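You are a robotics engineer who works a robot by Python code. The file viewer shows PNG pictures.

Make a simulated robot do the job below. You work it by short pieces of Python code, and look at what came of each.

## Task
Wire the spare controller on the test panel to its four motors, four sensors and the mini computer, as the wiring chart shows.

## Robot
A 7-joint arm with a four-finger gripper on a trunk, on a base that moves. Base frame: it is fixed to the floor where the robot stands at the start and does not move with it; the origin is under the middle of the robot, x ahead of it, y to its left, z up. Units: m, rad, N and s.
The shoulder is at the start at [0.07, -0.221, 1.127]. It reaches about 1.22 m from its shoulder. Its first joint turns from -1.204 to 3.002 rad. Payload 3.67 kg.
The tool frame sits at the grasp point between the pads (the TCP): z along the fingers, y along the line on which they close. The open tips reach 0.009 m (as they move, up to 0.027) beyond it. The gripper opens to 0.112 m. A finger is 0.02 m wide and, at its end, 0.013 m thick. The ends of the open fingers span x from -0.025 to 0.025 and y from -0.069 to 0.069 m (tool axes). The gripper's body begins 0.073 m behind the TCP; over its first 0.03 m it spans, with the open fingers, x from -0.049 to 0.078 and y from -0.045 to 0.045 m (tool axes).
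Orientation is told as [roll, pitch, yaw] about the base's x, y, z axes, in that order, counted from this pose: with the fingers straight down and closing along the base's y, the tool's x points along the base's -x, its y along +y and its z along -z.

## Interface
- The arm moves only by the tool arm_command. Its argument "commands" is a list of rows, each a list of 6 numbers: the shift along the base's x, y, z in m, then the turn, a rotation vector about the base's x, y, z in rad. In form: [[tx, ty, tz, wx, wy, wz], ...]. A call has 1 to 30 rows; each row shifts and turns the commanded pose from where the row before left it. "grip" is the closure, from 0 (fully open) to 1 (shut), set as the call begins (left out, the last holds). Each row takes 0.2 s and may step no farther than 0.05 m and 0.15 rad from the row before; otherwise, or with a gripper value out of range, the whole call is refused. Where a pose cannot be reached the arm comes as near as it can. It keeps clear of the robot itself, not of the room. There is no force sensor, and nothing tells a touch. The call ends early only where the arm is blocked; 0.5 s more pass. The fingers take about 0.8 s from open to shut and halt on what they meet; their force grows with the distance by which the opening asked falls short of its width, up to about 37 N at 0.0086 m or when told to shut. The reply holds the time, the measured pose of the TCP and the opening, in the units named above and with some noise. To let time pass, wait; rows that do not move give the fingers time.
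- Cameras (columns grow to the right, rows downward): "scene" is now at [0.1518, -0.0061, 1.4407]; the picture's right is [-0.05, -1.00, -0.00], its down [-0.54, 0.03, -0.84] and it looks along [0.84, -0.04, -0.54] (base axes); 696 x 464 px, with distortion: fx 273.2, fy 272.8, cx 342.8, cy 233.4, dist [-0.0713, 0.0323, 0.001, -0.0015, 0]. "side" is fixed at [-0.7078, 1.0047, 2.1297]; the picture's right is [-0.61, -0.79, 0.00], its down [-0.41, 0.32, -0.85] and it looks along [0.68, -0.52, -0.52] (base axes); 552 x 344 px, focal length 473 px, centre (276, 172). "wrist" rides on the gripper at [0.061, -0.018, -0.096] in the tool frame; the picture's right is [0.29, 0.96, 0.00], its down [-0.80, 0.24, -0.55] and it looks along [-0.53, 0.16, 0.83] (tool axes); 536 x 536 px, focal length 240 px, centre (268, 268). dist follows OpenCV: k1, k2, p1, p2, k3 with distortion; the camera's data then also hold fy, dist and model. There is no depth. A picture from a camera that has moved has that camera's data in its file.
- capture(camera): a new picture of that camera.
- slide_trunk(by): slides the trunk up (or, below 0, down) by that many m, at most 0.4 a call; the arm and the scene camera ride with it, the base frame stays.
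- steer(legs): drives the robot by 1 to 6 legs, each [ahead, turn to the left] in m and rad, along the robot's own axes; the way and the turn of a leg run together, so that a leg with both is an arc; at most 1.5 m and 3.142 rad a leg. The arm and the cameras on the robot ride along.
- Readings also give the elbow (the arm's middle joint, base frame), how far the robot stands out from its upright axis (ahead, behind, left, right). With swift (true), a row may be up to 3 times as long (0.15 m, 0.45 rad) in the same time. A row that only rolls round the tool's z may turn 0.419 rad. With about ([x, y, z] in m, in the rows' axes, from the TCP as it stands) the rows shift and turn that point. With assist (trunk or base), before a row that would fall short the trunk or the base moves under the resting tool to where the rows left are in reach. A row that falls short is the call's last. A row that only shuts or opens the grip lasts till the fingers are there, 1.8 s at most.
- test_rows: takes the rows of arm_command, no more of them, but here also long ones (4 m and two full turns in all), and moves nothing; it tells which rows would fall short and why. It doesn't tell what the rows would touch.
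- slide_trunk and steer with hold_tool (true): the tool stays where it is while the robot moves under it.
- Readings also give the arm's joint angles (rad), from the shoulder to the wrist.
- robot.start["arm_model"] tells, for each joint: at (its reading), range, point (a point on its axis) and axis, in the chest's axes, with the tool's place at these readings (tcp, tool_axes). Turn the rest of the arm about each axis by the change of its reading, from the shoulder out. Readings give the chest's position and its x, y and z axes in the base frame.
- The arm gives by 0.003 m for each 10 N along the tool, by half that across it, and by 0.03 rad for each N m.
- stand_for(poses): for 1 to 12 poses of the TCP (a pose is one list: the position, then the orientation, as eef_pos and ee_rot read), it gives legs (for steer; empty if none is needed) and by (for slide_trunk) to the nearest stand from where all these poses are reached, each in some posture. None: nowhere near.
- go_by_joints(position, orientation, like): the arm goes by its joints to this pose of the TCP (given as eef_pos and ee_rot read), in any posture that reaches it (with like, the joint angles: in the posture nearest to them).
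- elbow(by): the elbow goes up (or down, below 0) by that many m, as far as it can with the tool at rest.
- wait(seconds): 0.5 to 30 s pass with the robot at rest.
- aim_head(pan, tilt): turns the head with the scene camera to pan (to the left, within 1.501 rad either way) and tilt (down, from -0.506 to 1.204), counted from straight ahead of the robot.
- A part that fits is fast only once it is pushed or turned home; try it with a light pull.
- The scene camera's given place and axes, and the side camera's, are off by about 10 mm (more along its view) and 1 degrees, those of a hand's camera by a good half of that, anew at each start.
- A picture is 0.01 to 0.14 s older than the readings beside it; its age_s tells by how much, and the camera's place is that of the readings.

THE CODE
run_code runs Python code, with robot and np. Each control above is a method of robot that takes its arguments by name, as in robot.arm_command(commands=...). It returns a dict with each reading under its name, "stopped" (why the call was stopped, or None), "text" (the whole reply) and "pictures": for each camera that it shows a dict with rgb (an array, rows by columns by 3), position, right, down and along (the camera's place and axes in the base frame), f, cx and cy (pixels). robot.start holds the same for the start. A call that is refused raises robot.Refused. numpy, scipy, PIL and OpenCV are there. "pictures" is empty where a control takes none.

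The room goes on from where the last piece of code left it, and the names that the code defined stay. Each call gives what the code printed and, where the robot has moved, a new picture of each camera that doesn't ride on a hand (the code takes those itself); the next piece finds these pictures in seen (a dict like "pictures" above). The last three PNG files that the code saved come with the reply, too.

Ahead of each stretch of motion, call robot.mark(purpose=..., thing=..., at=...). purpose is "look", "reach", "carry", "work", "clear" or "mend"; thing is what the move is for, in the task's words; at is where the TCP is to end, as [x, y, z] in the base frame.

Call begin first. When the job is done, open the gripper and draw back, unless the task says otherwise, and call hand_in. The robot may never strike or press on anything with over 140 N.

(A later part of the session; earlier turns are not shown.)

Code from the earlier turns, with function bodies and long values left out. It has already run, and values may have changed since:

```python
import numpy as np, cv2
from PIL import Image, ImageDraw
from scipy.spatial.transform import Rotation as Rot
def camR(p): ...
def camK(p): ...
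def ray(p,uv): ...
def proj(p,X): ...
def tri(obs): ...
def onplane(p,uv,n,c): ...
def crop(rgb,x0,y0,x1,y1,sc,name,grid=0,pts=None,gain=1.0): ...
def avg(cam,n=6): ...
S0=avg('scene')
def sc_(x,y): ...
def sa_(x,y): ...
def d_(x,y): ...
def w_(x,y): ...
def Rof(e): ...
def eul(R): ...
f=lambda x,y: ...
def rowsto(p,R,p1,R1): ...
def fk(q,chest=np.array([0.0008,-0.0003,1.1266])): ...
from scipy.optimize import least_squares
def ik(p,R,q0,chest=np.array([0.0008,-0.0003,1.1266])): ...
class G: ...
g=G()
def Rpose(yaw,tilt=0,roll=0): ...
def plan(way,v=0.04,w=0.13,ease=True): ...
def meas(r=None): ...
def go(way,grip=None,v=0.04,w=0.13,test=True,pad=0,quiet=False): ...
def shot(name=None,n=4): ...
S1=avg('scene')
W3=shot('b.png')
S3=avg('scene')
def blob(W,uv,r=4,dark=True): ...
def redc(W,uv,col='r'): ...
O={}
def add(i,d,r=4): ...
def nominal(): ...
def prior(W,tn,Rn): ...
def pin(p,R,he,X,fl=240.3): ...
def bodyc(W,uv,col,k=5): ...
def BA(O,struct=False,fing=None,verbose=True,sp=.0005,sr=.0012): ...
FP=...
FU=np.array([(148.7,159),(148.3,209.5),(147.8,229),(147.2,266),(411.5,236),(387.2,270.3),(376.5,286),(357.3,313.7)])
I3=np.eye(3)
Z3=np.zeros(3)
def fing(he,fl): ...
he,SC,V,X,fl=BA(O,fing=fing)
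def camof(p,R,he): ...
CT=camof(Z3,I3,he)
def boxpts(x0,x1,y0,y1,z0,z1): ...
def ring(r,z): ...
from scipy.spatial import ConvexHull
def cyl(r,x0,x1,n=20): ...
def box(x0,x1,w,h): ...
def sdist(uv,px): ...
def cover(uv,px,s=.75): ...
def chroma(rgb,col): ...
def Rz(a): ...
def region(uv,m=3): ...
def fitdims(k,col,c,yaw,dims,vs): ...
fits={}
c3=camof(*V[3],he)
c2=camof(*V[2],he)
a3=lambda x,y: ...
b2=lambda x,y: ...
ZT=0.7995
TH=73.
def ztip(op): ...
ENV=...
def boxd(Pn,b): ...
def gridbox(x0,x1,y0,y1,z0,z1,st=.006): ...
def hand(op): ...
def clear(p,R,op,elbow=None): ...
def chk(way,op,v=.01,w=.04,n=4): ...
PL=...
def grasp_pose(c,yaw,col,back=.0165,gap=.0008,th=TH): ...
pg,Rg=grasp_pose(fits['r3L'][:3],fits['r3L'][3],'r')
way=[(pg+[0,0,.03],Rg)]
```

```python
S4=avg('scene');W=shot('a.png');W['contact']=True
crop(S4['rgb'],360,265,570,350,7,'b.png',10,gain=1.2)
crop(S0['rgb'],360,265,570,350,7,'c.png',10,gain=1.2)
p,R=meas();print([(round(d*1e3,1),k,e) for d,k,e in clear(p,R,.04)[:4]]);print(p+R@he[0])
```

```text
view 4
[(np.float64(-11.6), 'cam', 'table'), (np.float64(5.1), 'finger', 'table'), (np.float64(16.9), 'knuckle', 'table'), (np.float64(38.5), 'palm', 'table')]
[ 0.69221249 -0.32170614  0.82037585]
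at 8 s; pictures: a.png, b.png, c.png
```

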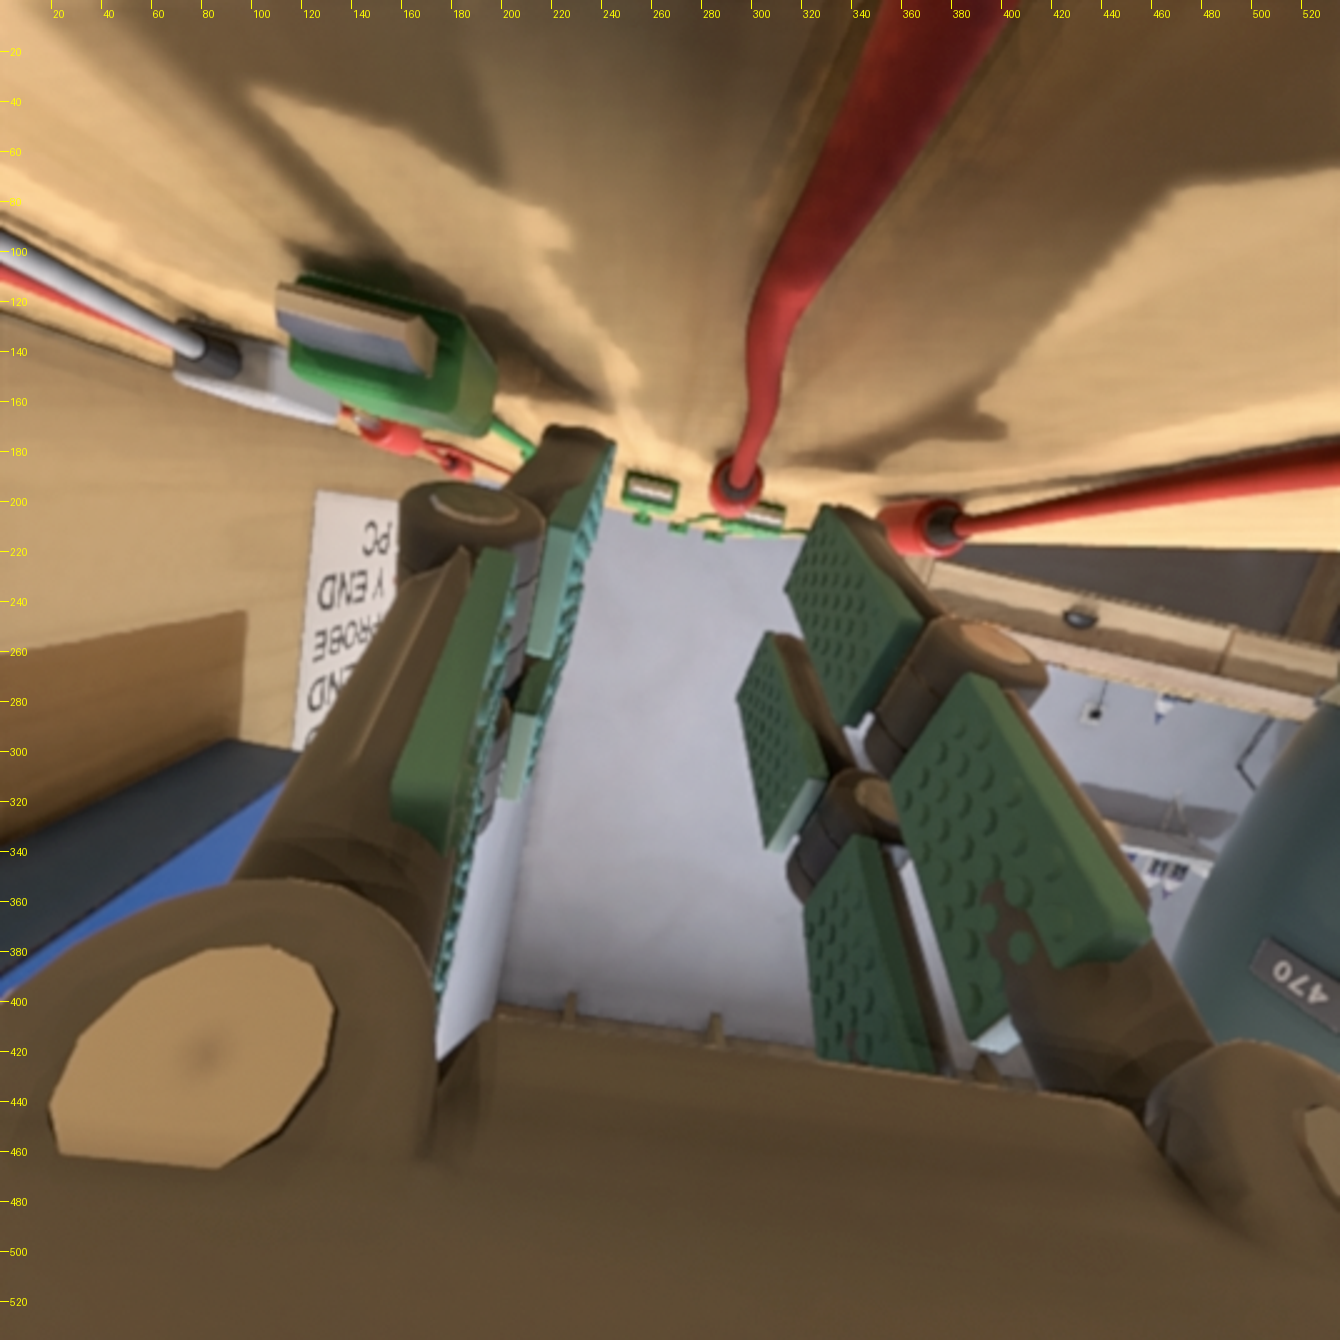

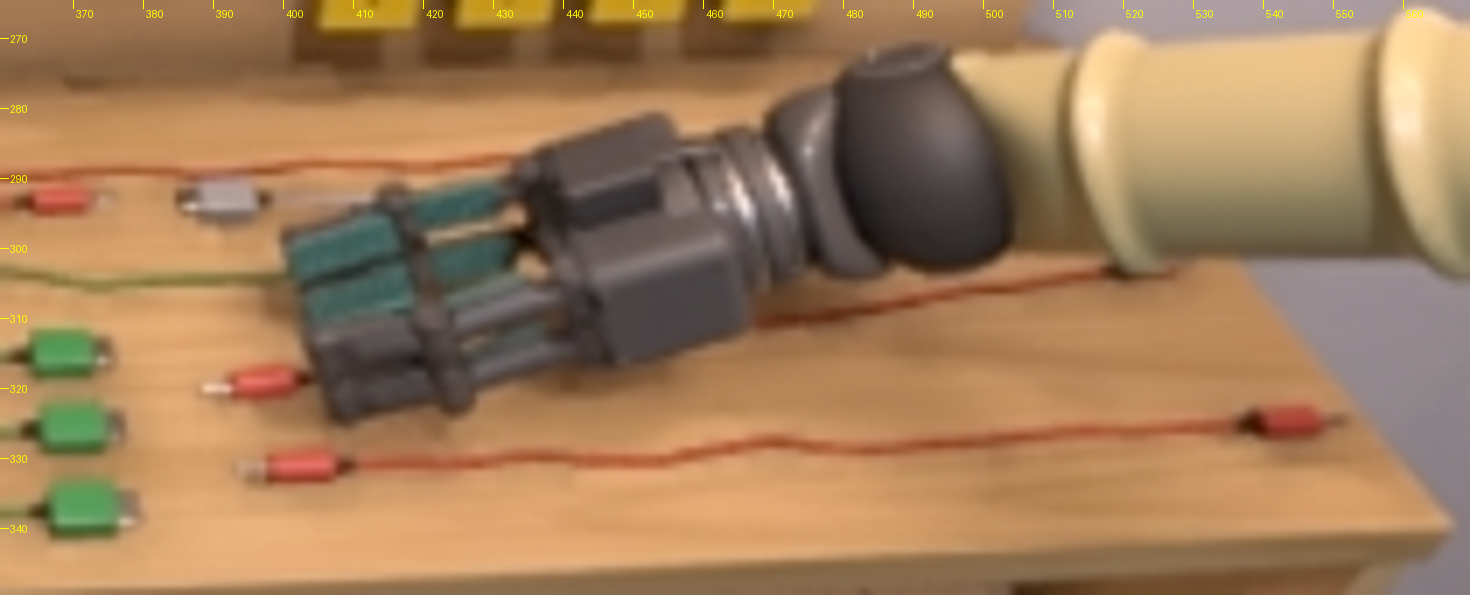

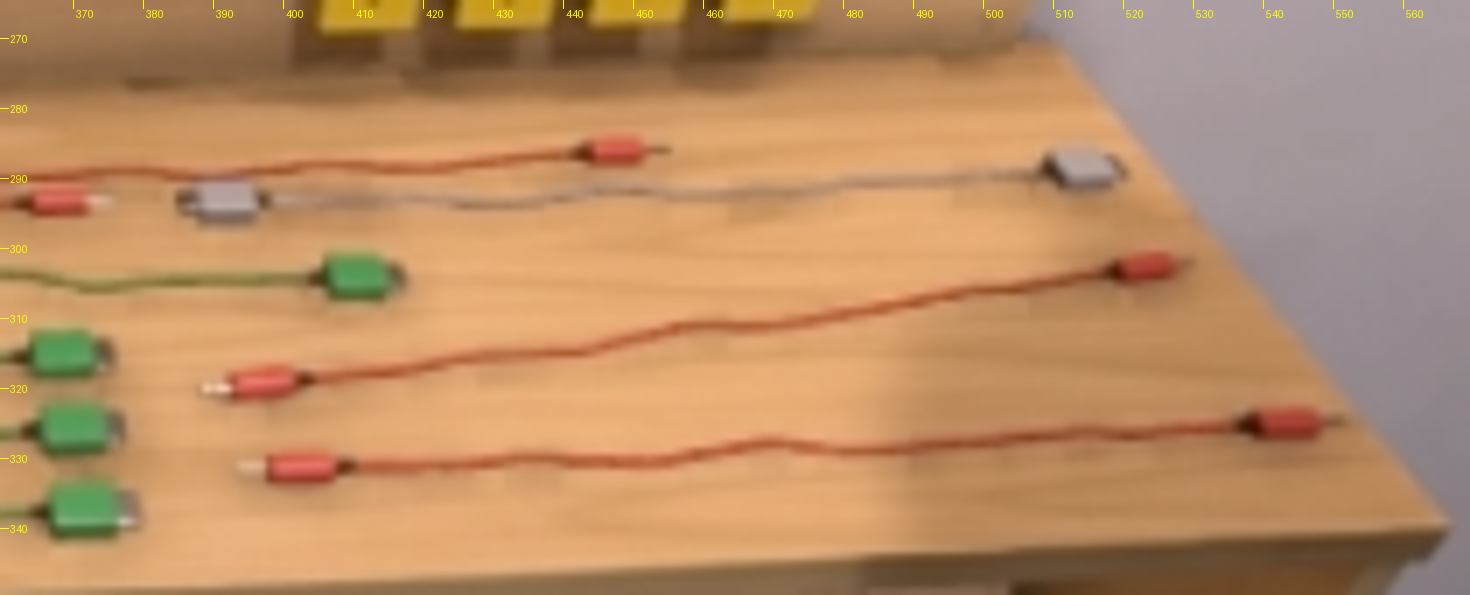

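```python
W4=g.views[4]
crop(W4['rgb'],60,95,210,200,10,'a.png',10,gain=1.3)
crop(W4['rgb'],205,160,400,300,8,'b.png',10,gain=1.3)
p,R=prior(W4,*nominal());c4=camof(p,R,he)
for k in['r3L','r4L','g1R','g2R','g3R','r2R','r1L']: print(k,proj(c4,X[k]).round(1),((X[k]-c4['position'])@c4['along']).round(4))
for q in[(612,443),(832,506),(784,588),(770,632),(736,697)]: print(onplane(CT,f(*q),[0,1,0],.01975*(1 if q[0]>700 else -1)).round(4))
print(ztip(.0395))
```

```text
r3L [[289.7 193. ]] 0.1384
r4L [[362.3 207.7]] 0.1355
g1R [[153.7 146. ]] 0.0817
g2R [[257.1 196.8]] 0.2153
g3R [[298.  213.4]] 0.2218
r2R [[152.7 170.7]] 0.1985
r1L [[180.2 184.6]] 0.337
[ 0.0381 -0.0198 -0.0271]
[0.0263 0.0198 0.0196]
[0.006  0.0198 0.0256]
[-0.003   0.0198  0.0224]
[-0.0234  0.0198  0.0256]
0.02681968168459208
at 8 s; pictures: a.png, b.png
```

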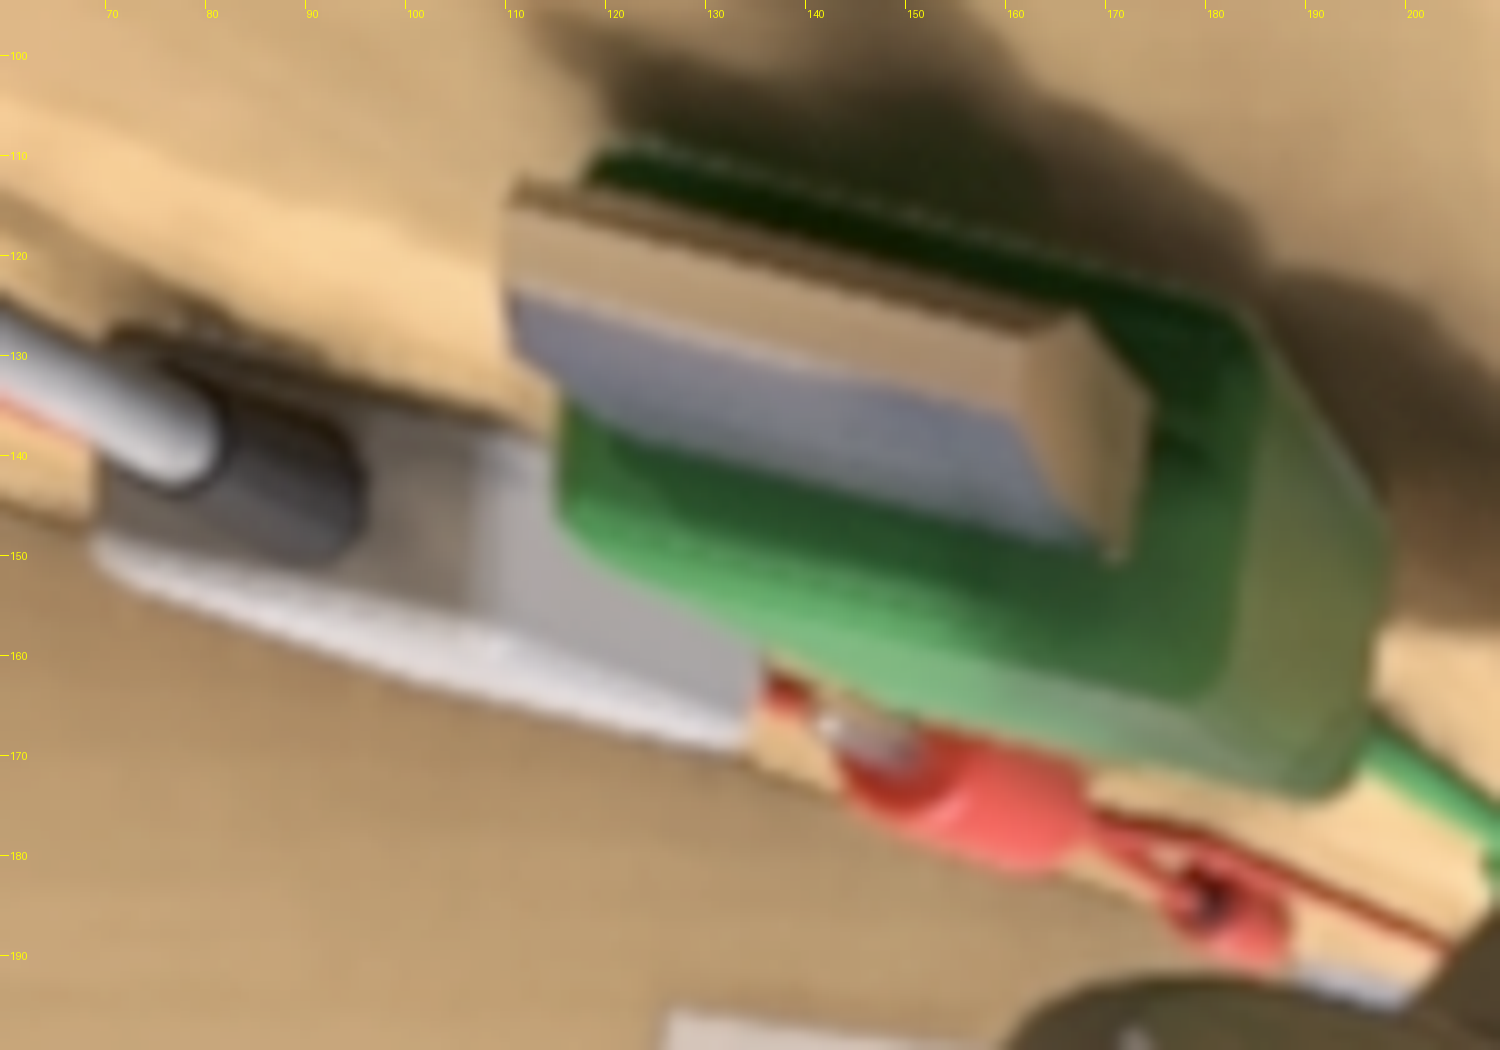

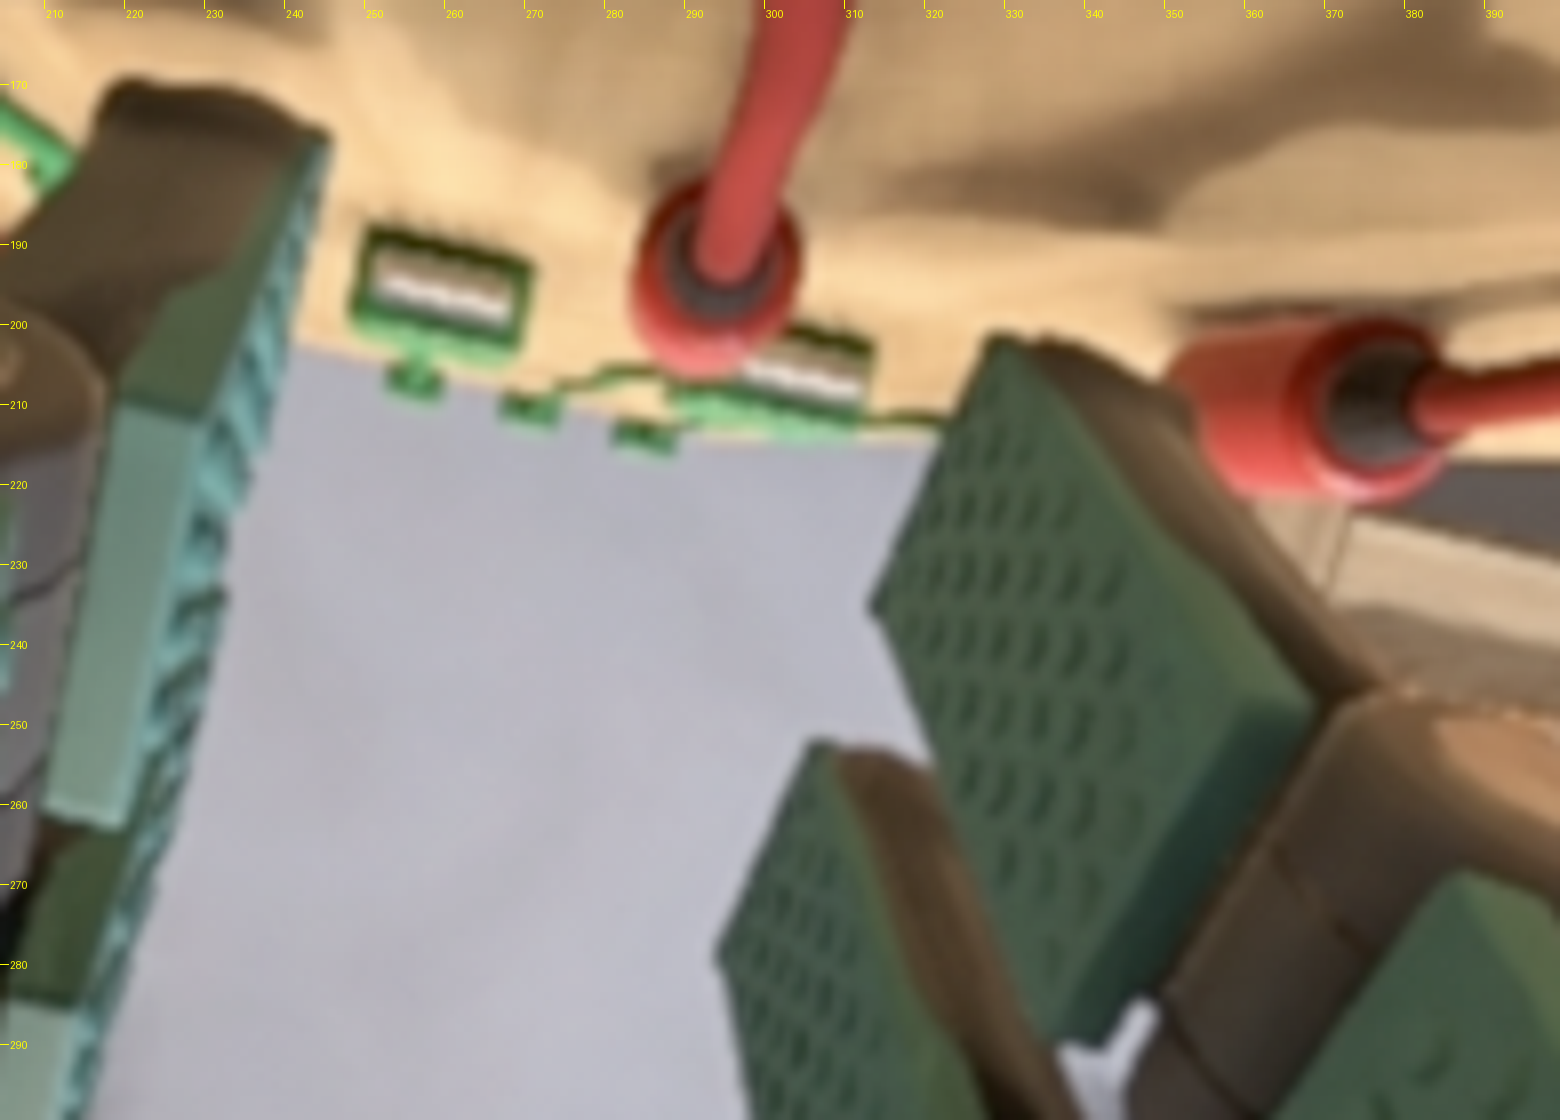

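```python
for q,xx in[((245.6,176.5),.0248),((328.3,201.3),.0248),((313,235),.0051),((306,252),-.0047),((293.5,279),-.0248)]: print(onplane(CT,q,[1,0,0],xx).round(4))
FL=Rz(np.pi)
def Rst(yaw,th=None,roll=0): return Rpose(yaw,TH if th is None else th,roll)@FL
def grasp_pose(c,yaw,col,back=.0165,gap=.0008,th=None):
    R=Rst(np.degrees(yaw),th);A=np.array([c[0],c[1],ZT+gap])+Rz(yaw)@[PL[col]['L']/2-back,0,0]
    return A-R@[-.025,0,ztip(PL[col]['w']+.012)],R
pg,Rg=grasp_pose(fits['r3L'][:3],fits['r3L'][3],'r')
print(pg,[(round(d*1e3,1),k,e) for d,k,e in clear(pg,Rg,.024)[:5]], Rg[:,0],Rg[:,2])
def longrows(seq,p=None,R=None):
    p=g.p if p is None else p;R=g.R if R is None else R;rows=[]
    for p1,R1 in seq: rows.append(rowsto(p,R,p1,R1));p,R=np.array(p1),R1
    return rows
up=pg+[0,0,.05]
base=[(up,Rg@FL),(up,Rg@FL@Rz(np.pi/2)),(up,Rg),(pg,Rg)]
for nm,seq in{'grasp':[], 'PR':[([.72,-.35,.92],Rst(45)),([.78,-.446,.902],Rst(0))],
 'r3R':[([.70,-.4,.92],Rst(0)),([.72,-.55,.832],Rst(-85))],'r1R':[([.70,-.35,.92],Rst(0)),([.795,-.34,.832],Rst(-80))],
 'r2R':[([.70,-.2,.92],Rst(0)),([.78,-.07,.832],Rst(-90))],'g4L':[([.62,0,.9],Rst(90)),([.62,.28,.832],Rst(90))],'r2L':[([.7,0,.9],Rst(90)),([.79,.27,.832],Rst(90))],
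 'X':[([.7,-.1,1.],Rst(45)),([.76,-.035,1.12],Rst(0))],'PC':[([.7,-.3,1.],Rst(45)),([.76,-.45,1.12],Rst(0))]}.items():
    print(nm,robot.test_rows(commands=longrows(base+seq))['text'])
```

```text
[ 0.0248 -0.0205  0.0247]
[0.0248 0.0195 0.0244]
[0.0051 0.0204 0.0274]
[-0.0047  0.02    0.0256]
[-0.0248  0.0201  0.0268]
[ 0.67793715 -0.19969897  0.83206323] [(np.float64(0.8), 'finger', 'table'), (np.float64(10.4), 'knuckle', 'table'), (np.float64(10.8), 'box', 'table'), (np.float64(27.1), 'palm', 'table'), (np.float64(37.7), 'wrist', 'table')] [-0.02913327  0.2909166   0.95630476] [-0.09529062  0.95154531 -0.2923717 ]
grasp every row is in reach
PR every row is in reach
r3R every row is in reach
r1R every row is in reach
r2R every row is in reach
g4L every row is in reach
r2L every row is in reach
X every row is in reach
PC every row is in reach
at 8 s; pictures: scene, side
```

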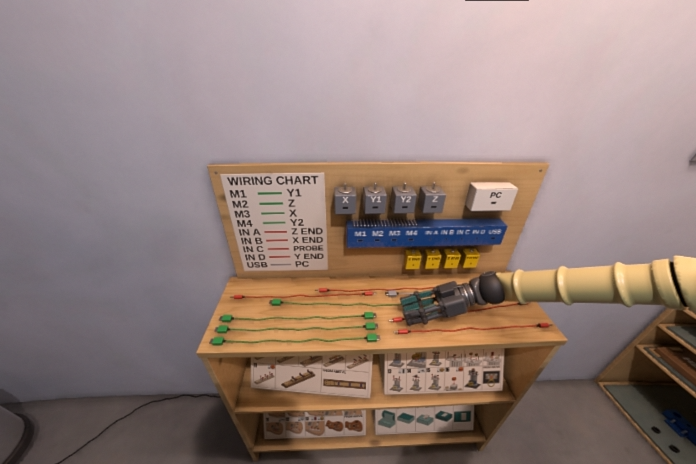

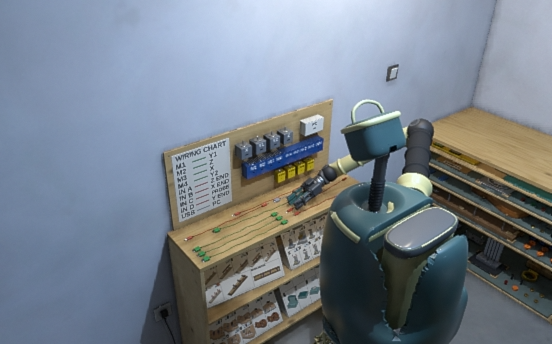

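```python
def chkrows(rows,op,sub=4,n=4,skip=0):
    p=g.p.copy();R=g.R.copy();best={}
    for i,r_ in enumerate(rows):
        for j in range(sub):
            p=p+r_[:3]/sub;R=Rot.from_rotvec(r_[3:]/sub).as_matrix()@R
            if i<skip: continue
            for d,k,e in clear(p,R,op)[:6]:
                if d<best.get((k,e),(9,))[0]: best[(k,e)]=(float(d),i+1)
    o=sorted(best.items(),key=lambda x:x[1][0])
    return o,p,R
g.log=[]
def run(rows,grip=None,minc=.004,op=None,skip=0,allow={},quiet=False):
    rows=np.array(rows,float)
    op=op or max(g.last['opening'],0 if grip is None else (1-grip)*.112)
    o,p1,R1=chkrows(rows,op,skip=skip)
    if not quiet: print('clear',[(k[0]+'/'+k[1],round(v[0]*1e3,1),v[1]) for k,v in o[:3]],'rows',len(rows))
    for k,v in o:
        if v[0]<allow.get(k,minc): raise RuntimeError(f'too near {k} {v}')
    assert len(rows)<=30
    t=robot.test_rows(commands=rows.tolist())['text']
    if 'every row is in reach' not in t: raise RuntimeError(t)
    kw={} if grip is None else {'grip':float(grip)}
    r=robot.arm_command(commands=rows.tolist(),**kw); g.last=r
    if grip is not None: g.grip=grip
    if r['stopped']:
        print('STOPPED',r['text']); g.p,g.R=meas(r); raise RuntimeError('stopped')
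    g.p,g.R=p1,R1;p,R=meas(r);g.log.append((g.p.copy(),g.R.copy(),r))
    print('t',r['t'],'pos',p,'err',((p-g.p)*1e3).round(1),'rot',np.degrees(Rot.from_matrix(R@g.R.T).as_rotvec()).round(2),'open',r['opening'],'' if quiet else ('q',r['joint angles'],'el',r['elbow'],'ch',r['chest position']))
    return r
def move(way,grip=None,v=.04,w=.13,pad=0,**kw):
    rows=plan(way,v,w)
    if pad: rows=np.r_[rows,np.zeros((pad,6))]
    return run(rows,grip,**kw)
del go
robot.mark(purpose='mend',thing='lift the hand off the shelf and turn the camera up',at=(pg+[0,0,.03]).tolist())
sv=(g.p.copy(),g.R.copy())
r1=plan([(g.p+[0,0,.025],g.R),(up,Rg@FL)],.03,.13)
r2=np.tile(np.r_[0,0,0,Rg[:,2]*np.pi/8],(8,1))
r3=np.array([[0,0,-.012,0,0,0],[0,0,-.008,0,0,0]])
r=run(np.r_[r1,r2,r3],skip=2)
print(np.degrees(Rot.from_matrix(g.R@Rg.T).magnitude()),g.p-pg)
W=shot('a.png')
```

```text
clear [('cam/table', 16.2, 5), ('finger/table', 30.8, 14), ('knuckle/table', 36.6, 7)] rows 14
t 10.9 pos [ 0.6783 -0.1981  0.8631] err [0.4 1.6 1. ] rot [-0.21 -0.21 -0.03] open 0.0395 ('q', [2.159, 0.456, 0.028, 1.785, 0.908, -1.218, 0.44], 'el', [0.4815, -0.4512, 1.3555], 'ch', [0.0012, -0.002, 1.1272])
4.490028442755763e-14 [ 0.00000000e+00 -8.32667268e-17  3.00000000e-02]
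view 5
at 11 s; pictures: scene, side, a.png
```

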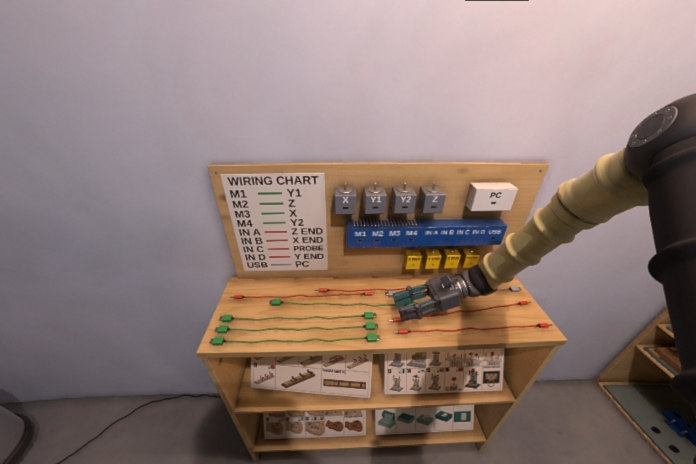

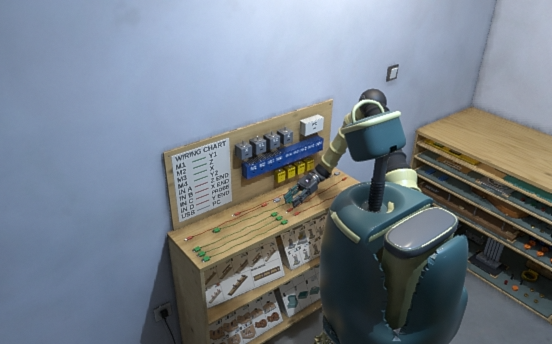

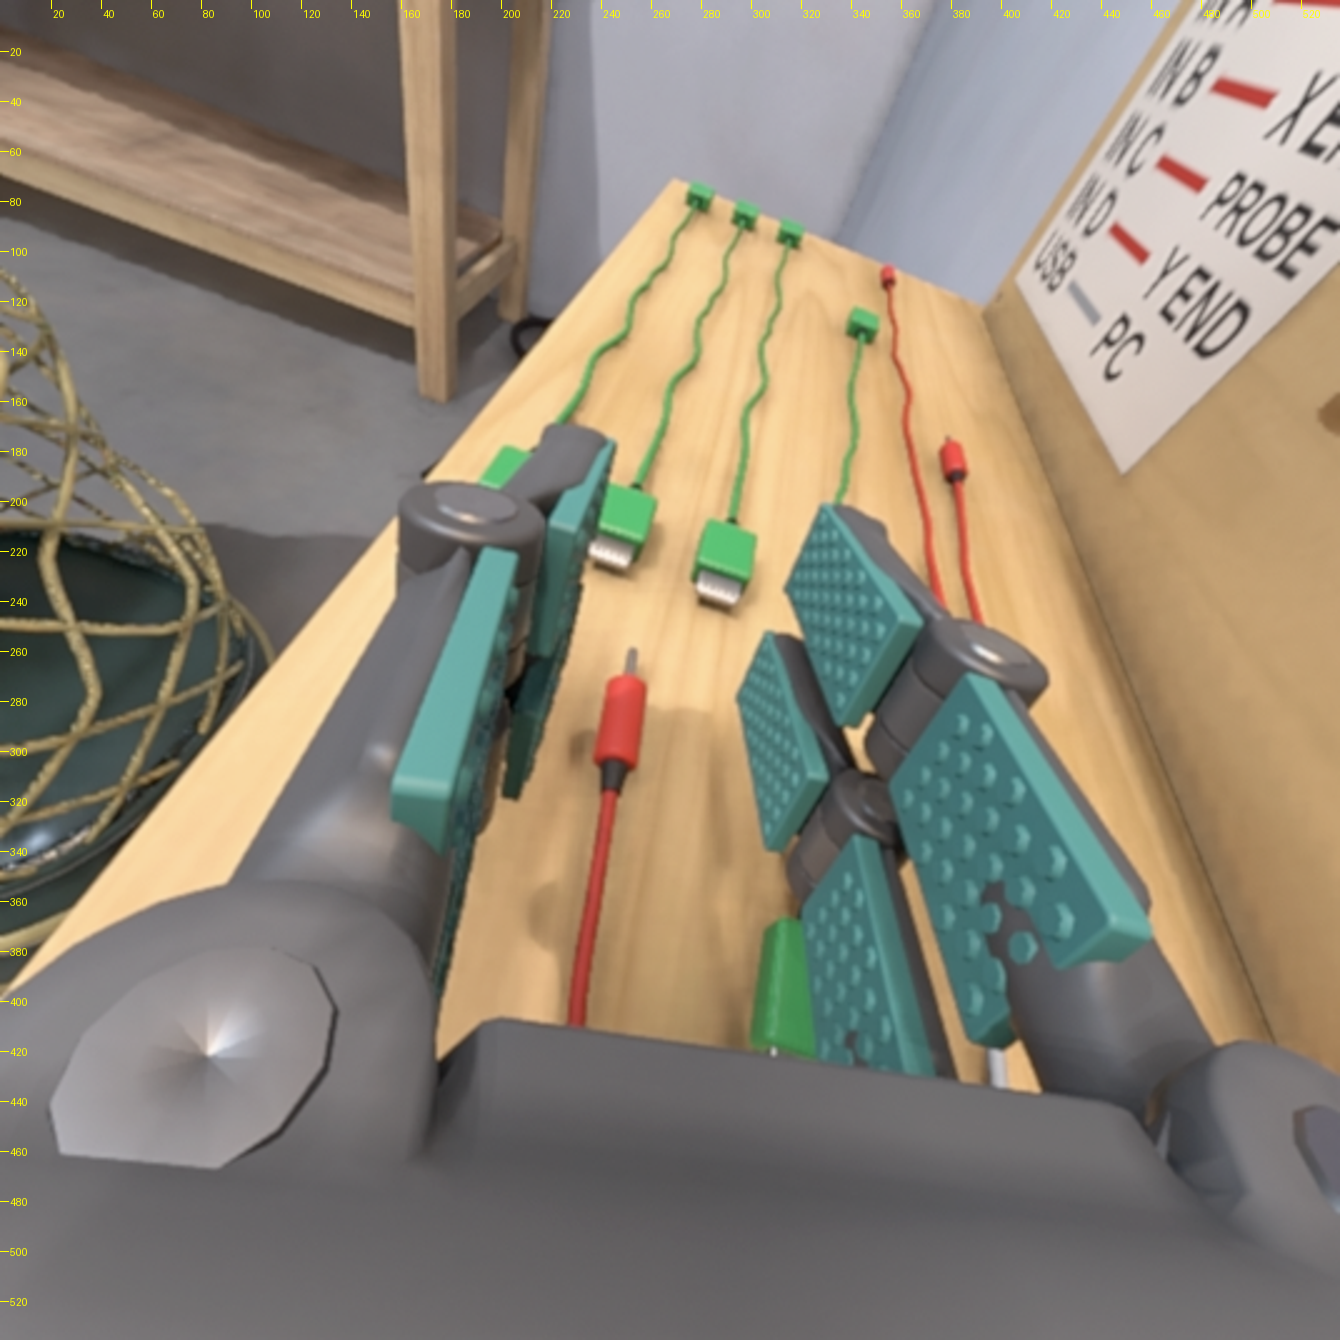

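```python
from scipy.ndimage import map_coordinates, gaussian_filter1d
def cmap(rgb,col):
    a=rgb.astype(float)
    if col=='r': return a[...,0]-1.30*a[...,1]
    if col=='g': return a[...,1]-0.80*a[...,0]
    return a[...,2]-0.55*a[...,0]
def rbox(x0,x1,w,h,c=.0012):
    return np.array([(x,sy*(w/2-a),sz*(h/2-b)) for x in(x0,x1) for sy in(1,-1) for sz in(1,-1) for a,b in((0,c),(c,0),(.3*c,.3*c))])
def body(col):
    d=PL[col]
    return cyl(d['w']/2,-d['L']/2,d['L']/2,28) if col=='r' else rbox(-d['L']/2,d['L']/2,d['w'],d['h'])
def extras(col):
    d=PL[col];L=d['L']/2
    rel=np.vstack([cyl(.0035,-L,-L,12),cyl(.0025,-L-.008,-L-.008,12)]) if col=='r' else cyl(.003,-L-.008,-L,12)
    tip=cyl(.00175,L,L+d['tip'],12) if col=='r' else box(L,L+d['tip'],.014 if col=='g' else .012,.0045)
    return rel,tip
def edges(img,uv,excl=(),sr=2.5,step=1.0,mask=None,thr=6):
    h=ConvexHull(uv);Vv=uv[h.vertices];Vn=np.roll(Vv,-1,0);Ls=np.linalg.norm(Vn-Vv,axis=1);cum=np.r_[0,np.cumsum(Ls)]
    out=[];t=np.arange(-sr-1,sr+1.01,.2)
    for s_ in np.arange(0,cum[-1],step):
        i=np.searchsorted(cum,s_,'right')-1;d=(Vn[i]-Vv[i])/Ls[i];q=Vv[i]+d*(s_-cum[i]);n=np.array([d[1],-d[0]])
        if q.min()<4 or q.max()>531: continue
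        if any(sdist(e,q[None])[0]<1.5 for e in excl): continue
        if mask is not None and mask[int(round(q[1])),int(round(q[0]))]: continue
        pr=map_coordinates(img,[q[1]+t*n[1],q[0]+t*n[0]],order=3,prefilter=False) 
        gr=-gaussian_filter1d(pr,2,order=1,mode='nearest')*5;j=5+np.argmax(gr[5:-5])
        if gr[j]<thr or j in(5,len(t)-6): continue
        dd=(gr[j-1]-gr[j+1])/(2*(gr[j-1]-2*gr[j]+gr[j+1]));out.append(q+n*(t[j]+.2*dd))
    return np.array(out)
def handmask(op,part=('finger','knuckle')):
    m=np.zeros((536,536),np.uint8);h=op/2;zt_=ztip(op)
    for sg in(1,-1):
        for x0 in(-.025,.005):
            for b in(boxpts(x0,x0+.02,sg*h,sg*(h+.014),zt_-.045,zt_),boxpts(x0,x0+.02,sg*h,sg*(h+.02),zt_-.056,zt_-.04)+boxpts(x0,x0+.02,sg*.02,sg*.04,-.068,-.066)):
                uv=pin(Z3,I3,he,np.array(b));cv2.fillConvexPoly(m,np.round(uv[ConvexHull(uv).vertices]).astype(np.int32),1)
    cv2.fillConvexPoly(m,np.array([(170,405),(536,440),(536,536),(0,536),(0,352),(150,350)],np.int32),1)
    return cv2.dilate(m,np.ones((5,5),np.uint8))>0
def Rpl(yaw,pitch=0,roll=0): return Rot.from_euler('xyz',[roll,pitch,yaw]).as_matrix()
def fitplug(W,pose,col,c,yaw,free='xyy',sr=(6,3,2),draw=None,mask=True,pitch=0.,roll=0.):
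    img=cmap(W['rgb'],col);B=body(col);E=extras(col);m=handmask(W['open']) if mask else None
    x=np.r_[c,yaw,pitch,roll];idx={'xyy':[0,1,3],'xy':[0,1],'xyzy':[0,1,2,3],'all':[0,1,2,3,4,5],'xyyp':[0,1,3,4]}[free]
    T=lambda x,Q:pin(*pose,he,Q@Rpl(*x[3:]).T+x[:3])
    for s_ in sr:
        e=edges(img,T(x,B),[T(x,q) for q in E],s_,mask=m)
        def res(d):
            y=x.copy();y[idx]+=d;return sdist(T(y,B),e)
        z=least_squares(res,np.zeros(len(idx)),x_scale=np.array([1e-3,1e-3,1e-3,.05,.05,.05])[idx],loss='soft_l1',f_scale=.3);x[idx]+=z.x
    uv=T(x,B)
    if draw:
        c_=uv.mean(0).astype(int);r_=int(max(np.ptp(uv,axis=0).max()*.95,25));x0,y0=max(c_[0]-r_,0),max(c_[1]-r_,0);x1,y1=min(c_[0]+r_,536),min(c_[1]+r_,536);sc=max(2,int(800/(2*r_)))
        im=crop(W['rgb'],x0,y0,x1,y1,sc,None,10);d=ImageDraw.Draw(im)
        for Q in(B,)+E:
            q=T(x,Q);q=(q[ConvexHull(q).vertices]-[x0,y0]+.5)*sc;d.line([tuple(a) for a in np.r_[q,q[:1]]],fill=(0,255,255))
        for a in (e-[x0,y0]+.5)*sc: d.ellipse([a[0]-1,a[1]-1,a[0]+1,a[1]+1],fill=(255,255,0))
        im.save(draw)
    return x,dict(n=len(e),rms=float(np.sqrt(np.mean(z.fun**2))),bias=float(np.median(z.fun)),uv=T(x,np.zeros((1,3)))[0])
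YW={'r3L':np.radians(95.7),'r4L':1.57,'r1R':-1.57,'r1L':1.57,'r2R':-1.57,'r3R':-1.47,'r4R':-1.57,'g1R':-1.64,'g2R':-1.59,'g3R':-1.59,'g1L':1.5}
V[5]=prior(g.views[5],*nominal())
for rep in range(2):
    for (i,k) in [q for q in O if q[1] in YW]+[(5,k) for k in('r3L','g2R','g1L','r1L') if (5,k) not in O]:
        c=X[k].copy();c[2]=.805
        try:
            x,inf=fitplug(g.views[i],V[i],k[0],c,YW[k],'xy',sr=(4,2.5,2),draw={(5,'r3L'):'a.png',(5,'g2R'):'b.png',(3,'r1R'):'c.png'}.get((i,k)),mask=(i==5))
            if rep: print(i,k,x[:3].round(4),inf['n'],round(inf['rms'],2),round(inf['bias'],2))
            O[(i,k)]=tuple(inf['uv'])
        except Exception as e: print(i,k,'fail',e);O.pop((i,k),None)
    def struct(X):
        r=[];rz=[X[k][2] for k in X if k[0]=='r'];gz=[X[k][2]+.0005 for k in X if k[0]=='g']
        r+=list((np.array(rz+gz)-np.mean(rz))/.0003)
        rows_=[[k for k in row if k in X] for row in(['XE','YE','ZE','PR'],['M1','M2','M3','M4','A','B','C','D','USB'],['X','Y1','Y2','Z'])]
        Q=np.array([X[k] for k in rows_[1]]);sl=np.polyfit(Q[:,1],Q[:,0],1)[0]
        for row in rows_:
            Q=np.array([X[k] for k in row]);r+=list((Q[:,2]-Q[:,2].mean())/.00005);d=Q[:,0]-sl*Q[:,1];r+=list((d-d.mean())/.00005)
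        for row in(['XE','YE','ZE','PR'],['M1','M2','M3','M4'],['A','B','C','D'],[k for k in['X','Y1','Y2','Z'] if k in X]):
            r+=list(np.diff([X[k][1] for k in row],2)/.00005)
        return np.array(r)
    he,SC,V,X,fl=BA(O,struct,fing,verbose=rep==1)
for i in V: print(i,((V[i][0]-g.views[i]['cp'])*1e3).round(1),np.degrees(Rot.from_matrix(V[i][1]@g.views[i]['cR'].T).as_rotvec()).round(2))
```

```text
0 r4R [ 0.6315 -0.5967  0.805 ] 33 0.05 -0.04
0 r3R [ 0.7165 -0.5869  0.805 ] 29 0.09 -0.07
0 r1R [ 0.8009 -0.3704  0.805 ] 22 0.19 -0.15
1 r4R [ 0.6319 -0.5966  0.805 ] 56 0.16 0.02
1 r3R [ 0.7167 -0.5866  0.805 ] 38 0.11 -0.04
1 r1R [ 0.8012 -0.3718  0.805 ] 23 0.14 -0.03
1 r4L [ 0.6321 -0.1872  0.805 ] 34 0.14 -0.08
1 r3L [ 0.674 -0.18   0.805] 30 0.19 -0.17
1 g2R [ 0.693  -0.0996  0.805 ] 29 0.49 -0.26
2 r1R [ 0.8013 -0.373   0.805 ] 43 0.16 -0.12
2 r3L [ 0.674  -0.1788  0.805 ] 49 0.2 -0.0
2 r4L [ 0.6323 -0.186   0.805 ] 46 0.22 0.21
2 r2R [ 0.7804 -0.1043  0.805 ] 26 0.16 -0.09
2 r1L [0.8011 0.0331 0.805 ] 18 0.2 -0.19
2 g1R [ 0.7296 -0.2317  0.805 ] 45 0.65 0.04
2 g2R [ 0.6928 -0.0987  0.805 ] 42 0.61 -0.07
2 g1L [0.7551 0.1885 0.805 ] 22 0.58 -0.33
3 r1R [ 0.8013 -0.3729  0.805 ] 84 0.2 -0.09
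3 r3L [ 0.674  -0.1786  0.805 ] 61 0.19 0.05
3 r4L [ 0.6323 -0.1858  0.805 ] 78 0.36 0.27
3 r2R [ 0.7803 -0.1054  0.805 ] 34 0.2 -0.09
3 r1L [0.8008 0.0349 0.805 ] 21 0.17 -0.14
3 g1R [ 0.7295 -0.2309  0.805 ] 66 0.49 0.4
3 g2R [ 0.6929 -0.0985  0.805 ] 49 0.59 -0.1
3 g3R [ 0.6548 -0.0981  0.805 ] 58 0.49 -0.03
5 r3L [ 0.6739 -0.1784  0.805 ] 80 0.16 0.1
5 g2R [ 0.6927 -0.098   0.805 ] 57 0.43 0.07
5 g1L [0.7543 0.1837 0.805 ] 22 0.24 0.05
5 r1L [0.8012 0.0358 0.805 ] 33 0.2 -0.11
cost 29.744642618422994 283 he [ 53.5 -18.4 -87.1] [-0.12 -0.79  0.46] sd [0.3 0.2 0.3] [0.06 0.1  0.08] f 240.2481004447466 scene [ 0.0085 -0.0002 -0.0039] [0.04 0.05 1.16]
Y1 [ 0.8106 -0.1132  1.0961] [1.  1.2 0.5] [(-0.0, -0.1)]
Y2 [ 0.8104 -0.1935  1.0961] [1.  0.9 0.5] [(0.0, -0.0)]
Z [ 0.8101 -0.2738  1.0961] [0.9 0.8 0.5] [(-0.0, 0.1)]
M1 [ 0.8231 -0.0776  0.9806] [0.9 1.1 0.5] [(0.0, -0.1)]
M2 [ 0.8229 -0.1279  0.9806] [0.9 1.  0.5] [(0.0, -0.0)]
M3 [ 0.8227 -0.1782  0.9806] [0.8 0.8 0.5] [(0.0, 0.0)]
M4 [ 0.8226 -0.2285  0.9806] [0.8 0.7 0.5] [(-0.1, -0.1), (0.0, 0.1)]
A [ 0.8223 -0.2886  0.9806] [0.8 0.6 0.5] [(0.0, -0.0), (-0.1, 0.0)]
B [ 0.8222 -0.3367  0.9806] [0.8 0.5 0.5] [(0.0, 0.0), (0.1, 0.0)]
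C [ 0.822  -0.3848  0.9806] [0.8 0.5 0.5] [(-0.0, -0.1), (-0.0, 0.0)]
D [ 0.8218 -0.433   0.9806] [0.9 0.5 0.5] [(0.0, 0.0), (-0.0, -0.0)]
USB [ 0.8217 -0.4842  0.9806] [0.9 0.5 0.5] [(-0.0, 0.0)]
XE [ 0.8319 -0.2531  0.8751] [0.8 0.7 0.7] [(0.0, -0.0), (-0.0, 0.0), (-0.0, -0.0), (0.0, 0.0)]
YE [ 0.8317 -0.3173  0.8751] [0.8 0.6 0.7] [(-0.0, 0.0), (-0.0, -0.0), (0.0, -0.0)]
ZE [ 0.8315 -0.3816  0.8751] [0.8 0.5 0.7] [(0.1, 0.0), (-0.0, -0.0), (0.1, 0.0), (-0.0, -0.0)]
PR [ 0.8312 -0.4459  0.8751] [0.9 0.5 0.7] [(-0.0, 0.0), (-0.0, 0.0), (0.0, -0.0)]
r1L [0.8016 0.0361 0.805 ] [1.1 1.8 0.8] [(0.6, 0.6), (-0.0, 0.4), (0.2, -0.0)]
r1R [ 0.8009 -0.3727  0.8053] [1.  0.6 0.8] [(-1.0, -0.1), (-0.4, -0.1), (0.3, 0.1), (0.3, -0.0)]
r2R [ 0.7799 -0.1056  0.8052] [1.  1.2 0.8] [(-0.2, -0.3), (0.1, -0.0)]
g1L [0.754  0.1837 0.8048] [1.  2.2 0.8] [(-0.4, -1.0), (-0.3, 0.0)]
g1R [ 0.7298 -0.231   0.8046] [0.7 0.8 0.8] [(0.2, 0.2), (-0.3, -0.1)]
g2R [ 0.693  -0.0982  0.8047] [0.6 1.1 0.8] [(0.5, 0.1), (-0.0, 0.1), (0.1, -0.0), (0.2, 0.4)]
g3R [ 0.6548 -0.0979  0.8047] [0.7 1.1 0.8] [(0.0, -0.2)]
r3L [ 0.6739 -0.1787  0.8051] [0.5 0.8 0.8] [(0.6, 0.2), (0.1, 0.1), (-0.1, 0.0), (-0.0, 0.3)]
r3R [ 0.7166 -0.5868  0.8052] [1.1 0.7 0.8] [(0.0, 0.1), (-0.2, -0.0)]
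r4L [ 0.6323 -0.1859  0.805 ] [0.5 0.8 0.8] [(0.4, 0.4), (-0.0, 0.1), (-0.0, -0.2)]
r4R [ 0.6318 -0.5965  0.8051] [0.9 0.6 0.8] [(0.1, 0.2), (0.0, -0.1)]
0 [ 0.1 -0.4 -0.1] [ 0.04 -0.09 -0.01]
1 [0.  1.1 1.3] [ 0.07  0.09 -0.1 ]
2 [-0.2 -0.5  1.3] [ 0.13  0.04 -0.07]
3 [-1.9  0.8 -0.2] [-0.08 -0.08 -0.07]
5 [ 0.4  0.5 -0.1] [-0.25 -0.16 -0.02]
at 11 s; pictures: c.png, a.png, b.png
```

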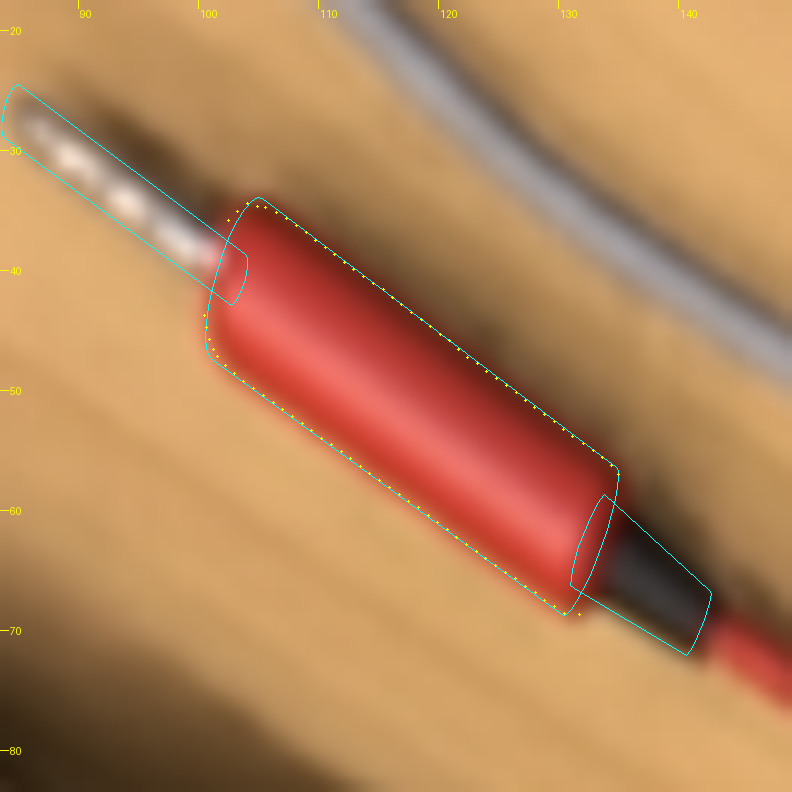

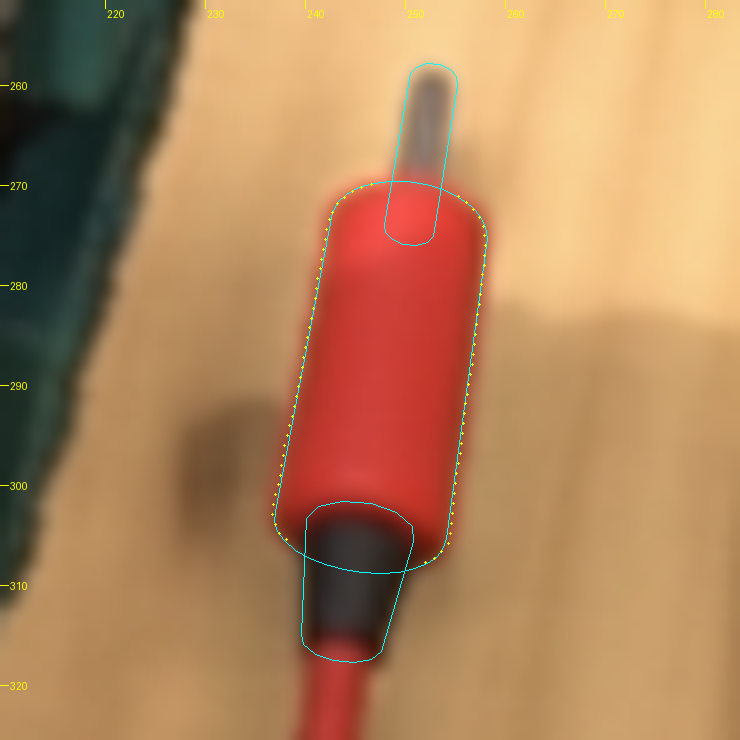

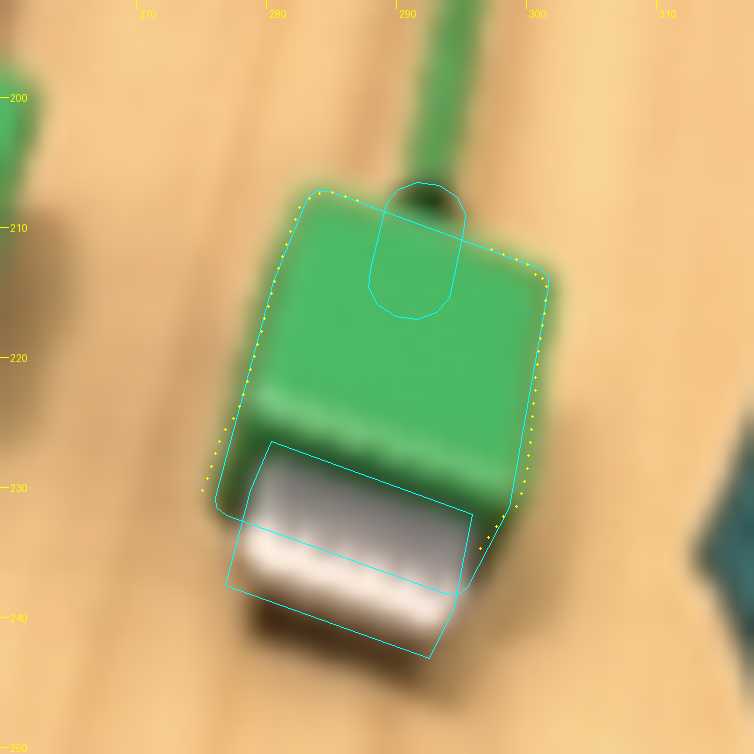

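```python
x,inf=fitplug(g.views[5],V[5],'r',np.r_[X['r3L'][:2],.8051],YW['r3L']);print(x[:3],np.degrees(x[3]),inf)
ZT=.7996
pg,Rg=grasp_pose(x[:3],x[3],'r',gap=.001)
off=V[5][0]-g.p
robot.mark(purpose='reach',thing='red sensor lead, left plug',at=pg.tolist())
r=move([(pg-off*.7,Rg)],grip=1-.028/.112,v=.012,allow={('finger','table'):-.0005})
W=shot('a.png');pose=prior(W,*nominal());print(((pose[0]-pg)*1e3).round(1))
for fr in('xyy','xyzy'):
    x6,inf=fitplug(W,pose,'r',x[:3],x[3],fr,draw='b.png');print(x6[:3],np.degrees(x6[3]),inf,'tool',(pose[1].T@(x6[:3]-pose[0])*1e3).round(2))
```

```text
[ 0.6739256  -0.17848591  0.8051    ] 95.86558963929414 {'n': 80, 'rms': 0.15988442083963908, 'bias': 0.0999851530292517, 'uv': array([248.08029627, 288.81420247])}
clear [('finger/table', 1.2, 4), ('knuckle/table', 10.8, 4), ('box/table', 11.2, 4)] rows 4
t 12.0 pos [ 0.6755 -0.2015  0.8321] err [-0.5  0.1 -0.4] rot [-0.22 -0.18 -0.18] open 0.0277 ('q', [2.103, 0.466, 0.04, 1.763, 0.904, -1.21, 0.412], 'el', [0.4896, -0.4558, 1.3319], 'ch', [0.0012, -0.0019, 1.1272])
view 6
[-1.1 -0.6  0. ]
[ 0.67276406 -0.17814455  0.8051    ] 95.86475438049052 {'n': 89, 'rms': 0.2755061949288282, 'bias': 0.23937254912891603, 'uv': array([263.14599522, 259.2025248 ])} tool [-19.01  -0.09  30.83]
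[ 0.67261153 -0.17976034  0.80686324] 95.78611531013394 {'n': 91, 'rms': 0.1722755874811288, 'bias': 0.026443736858936973, 'uv': array([263.13609074, 259.26404429])} tool [-17.79  -0.4   28.78]
at 12 s; pictures: scene, side, a.png, b.png
```

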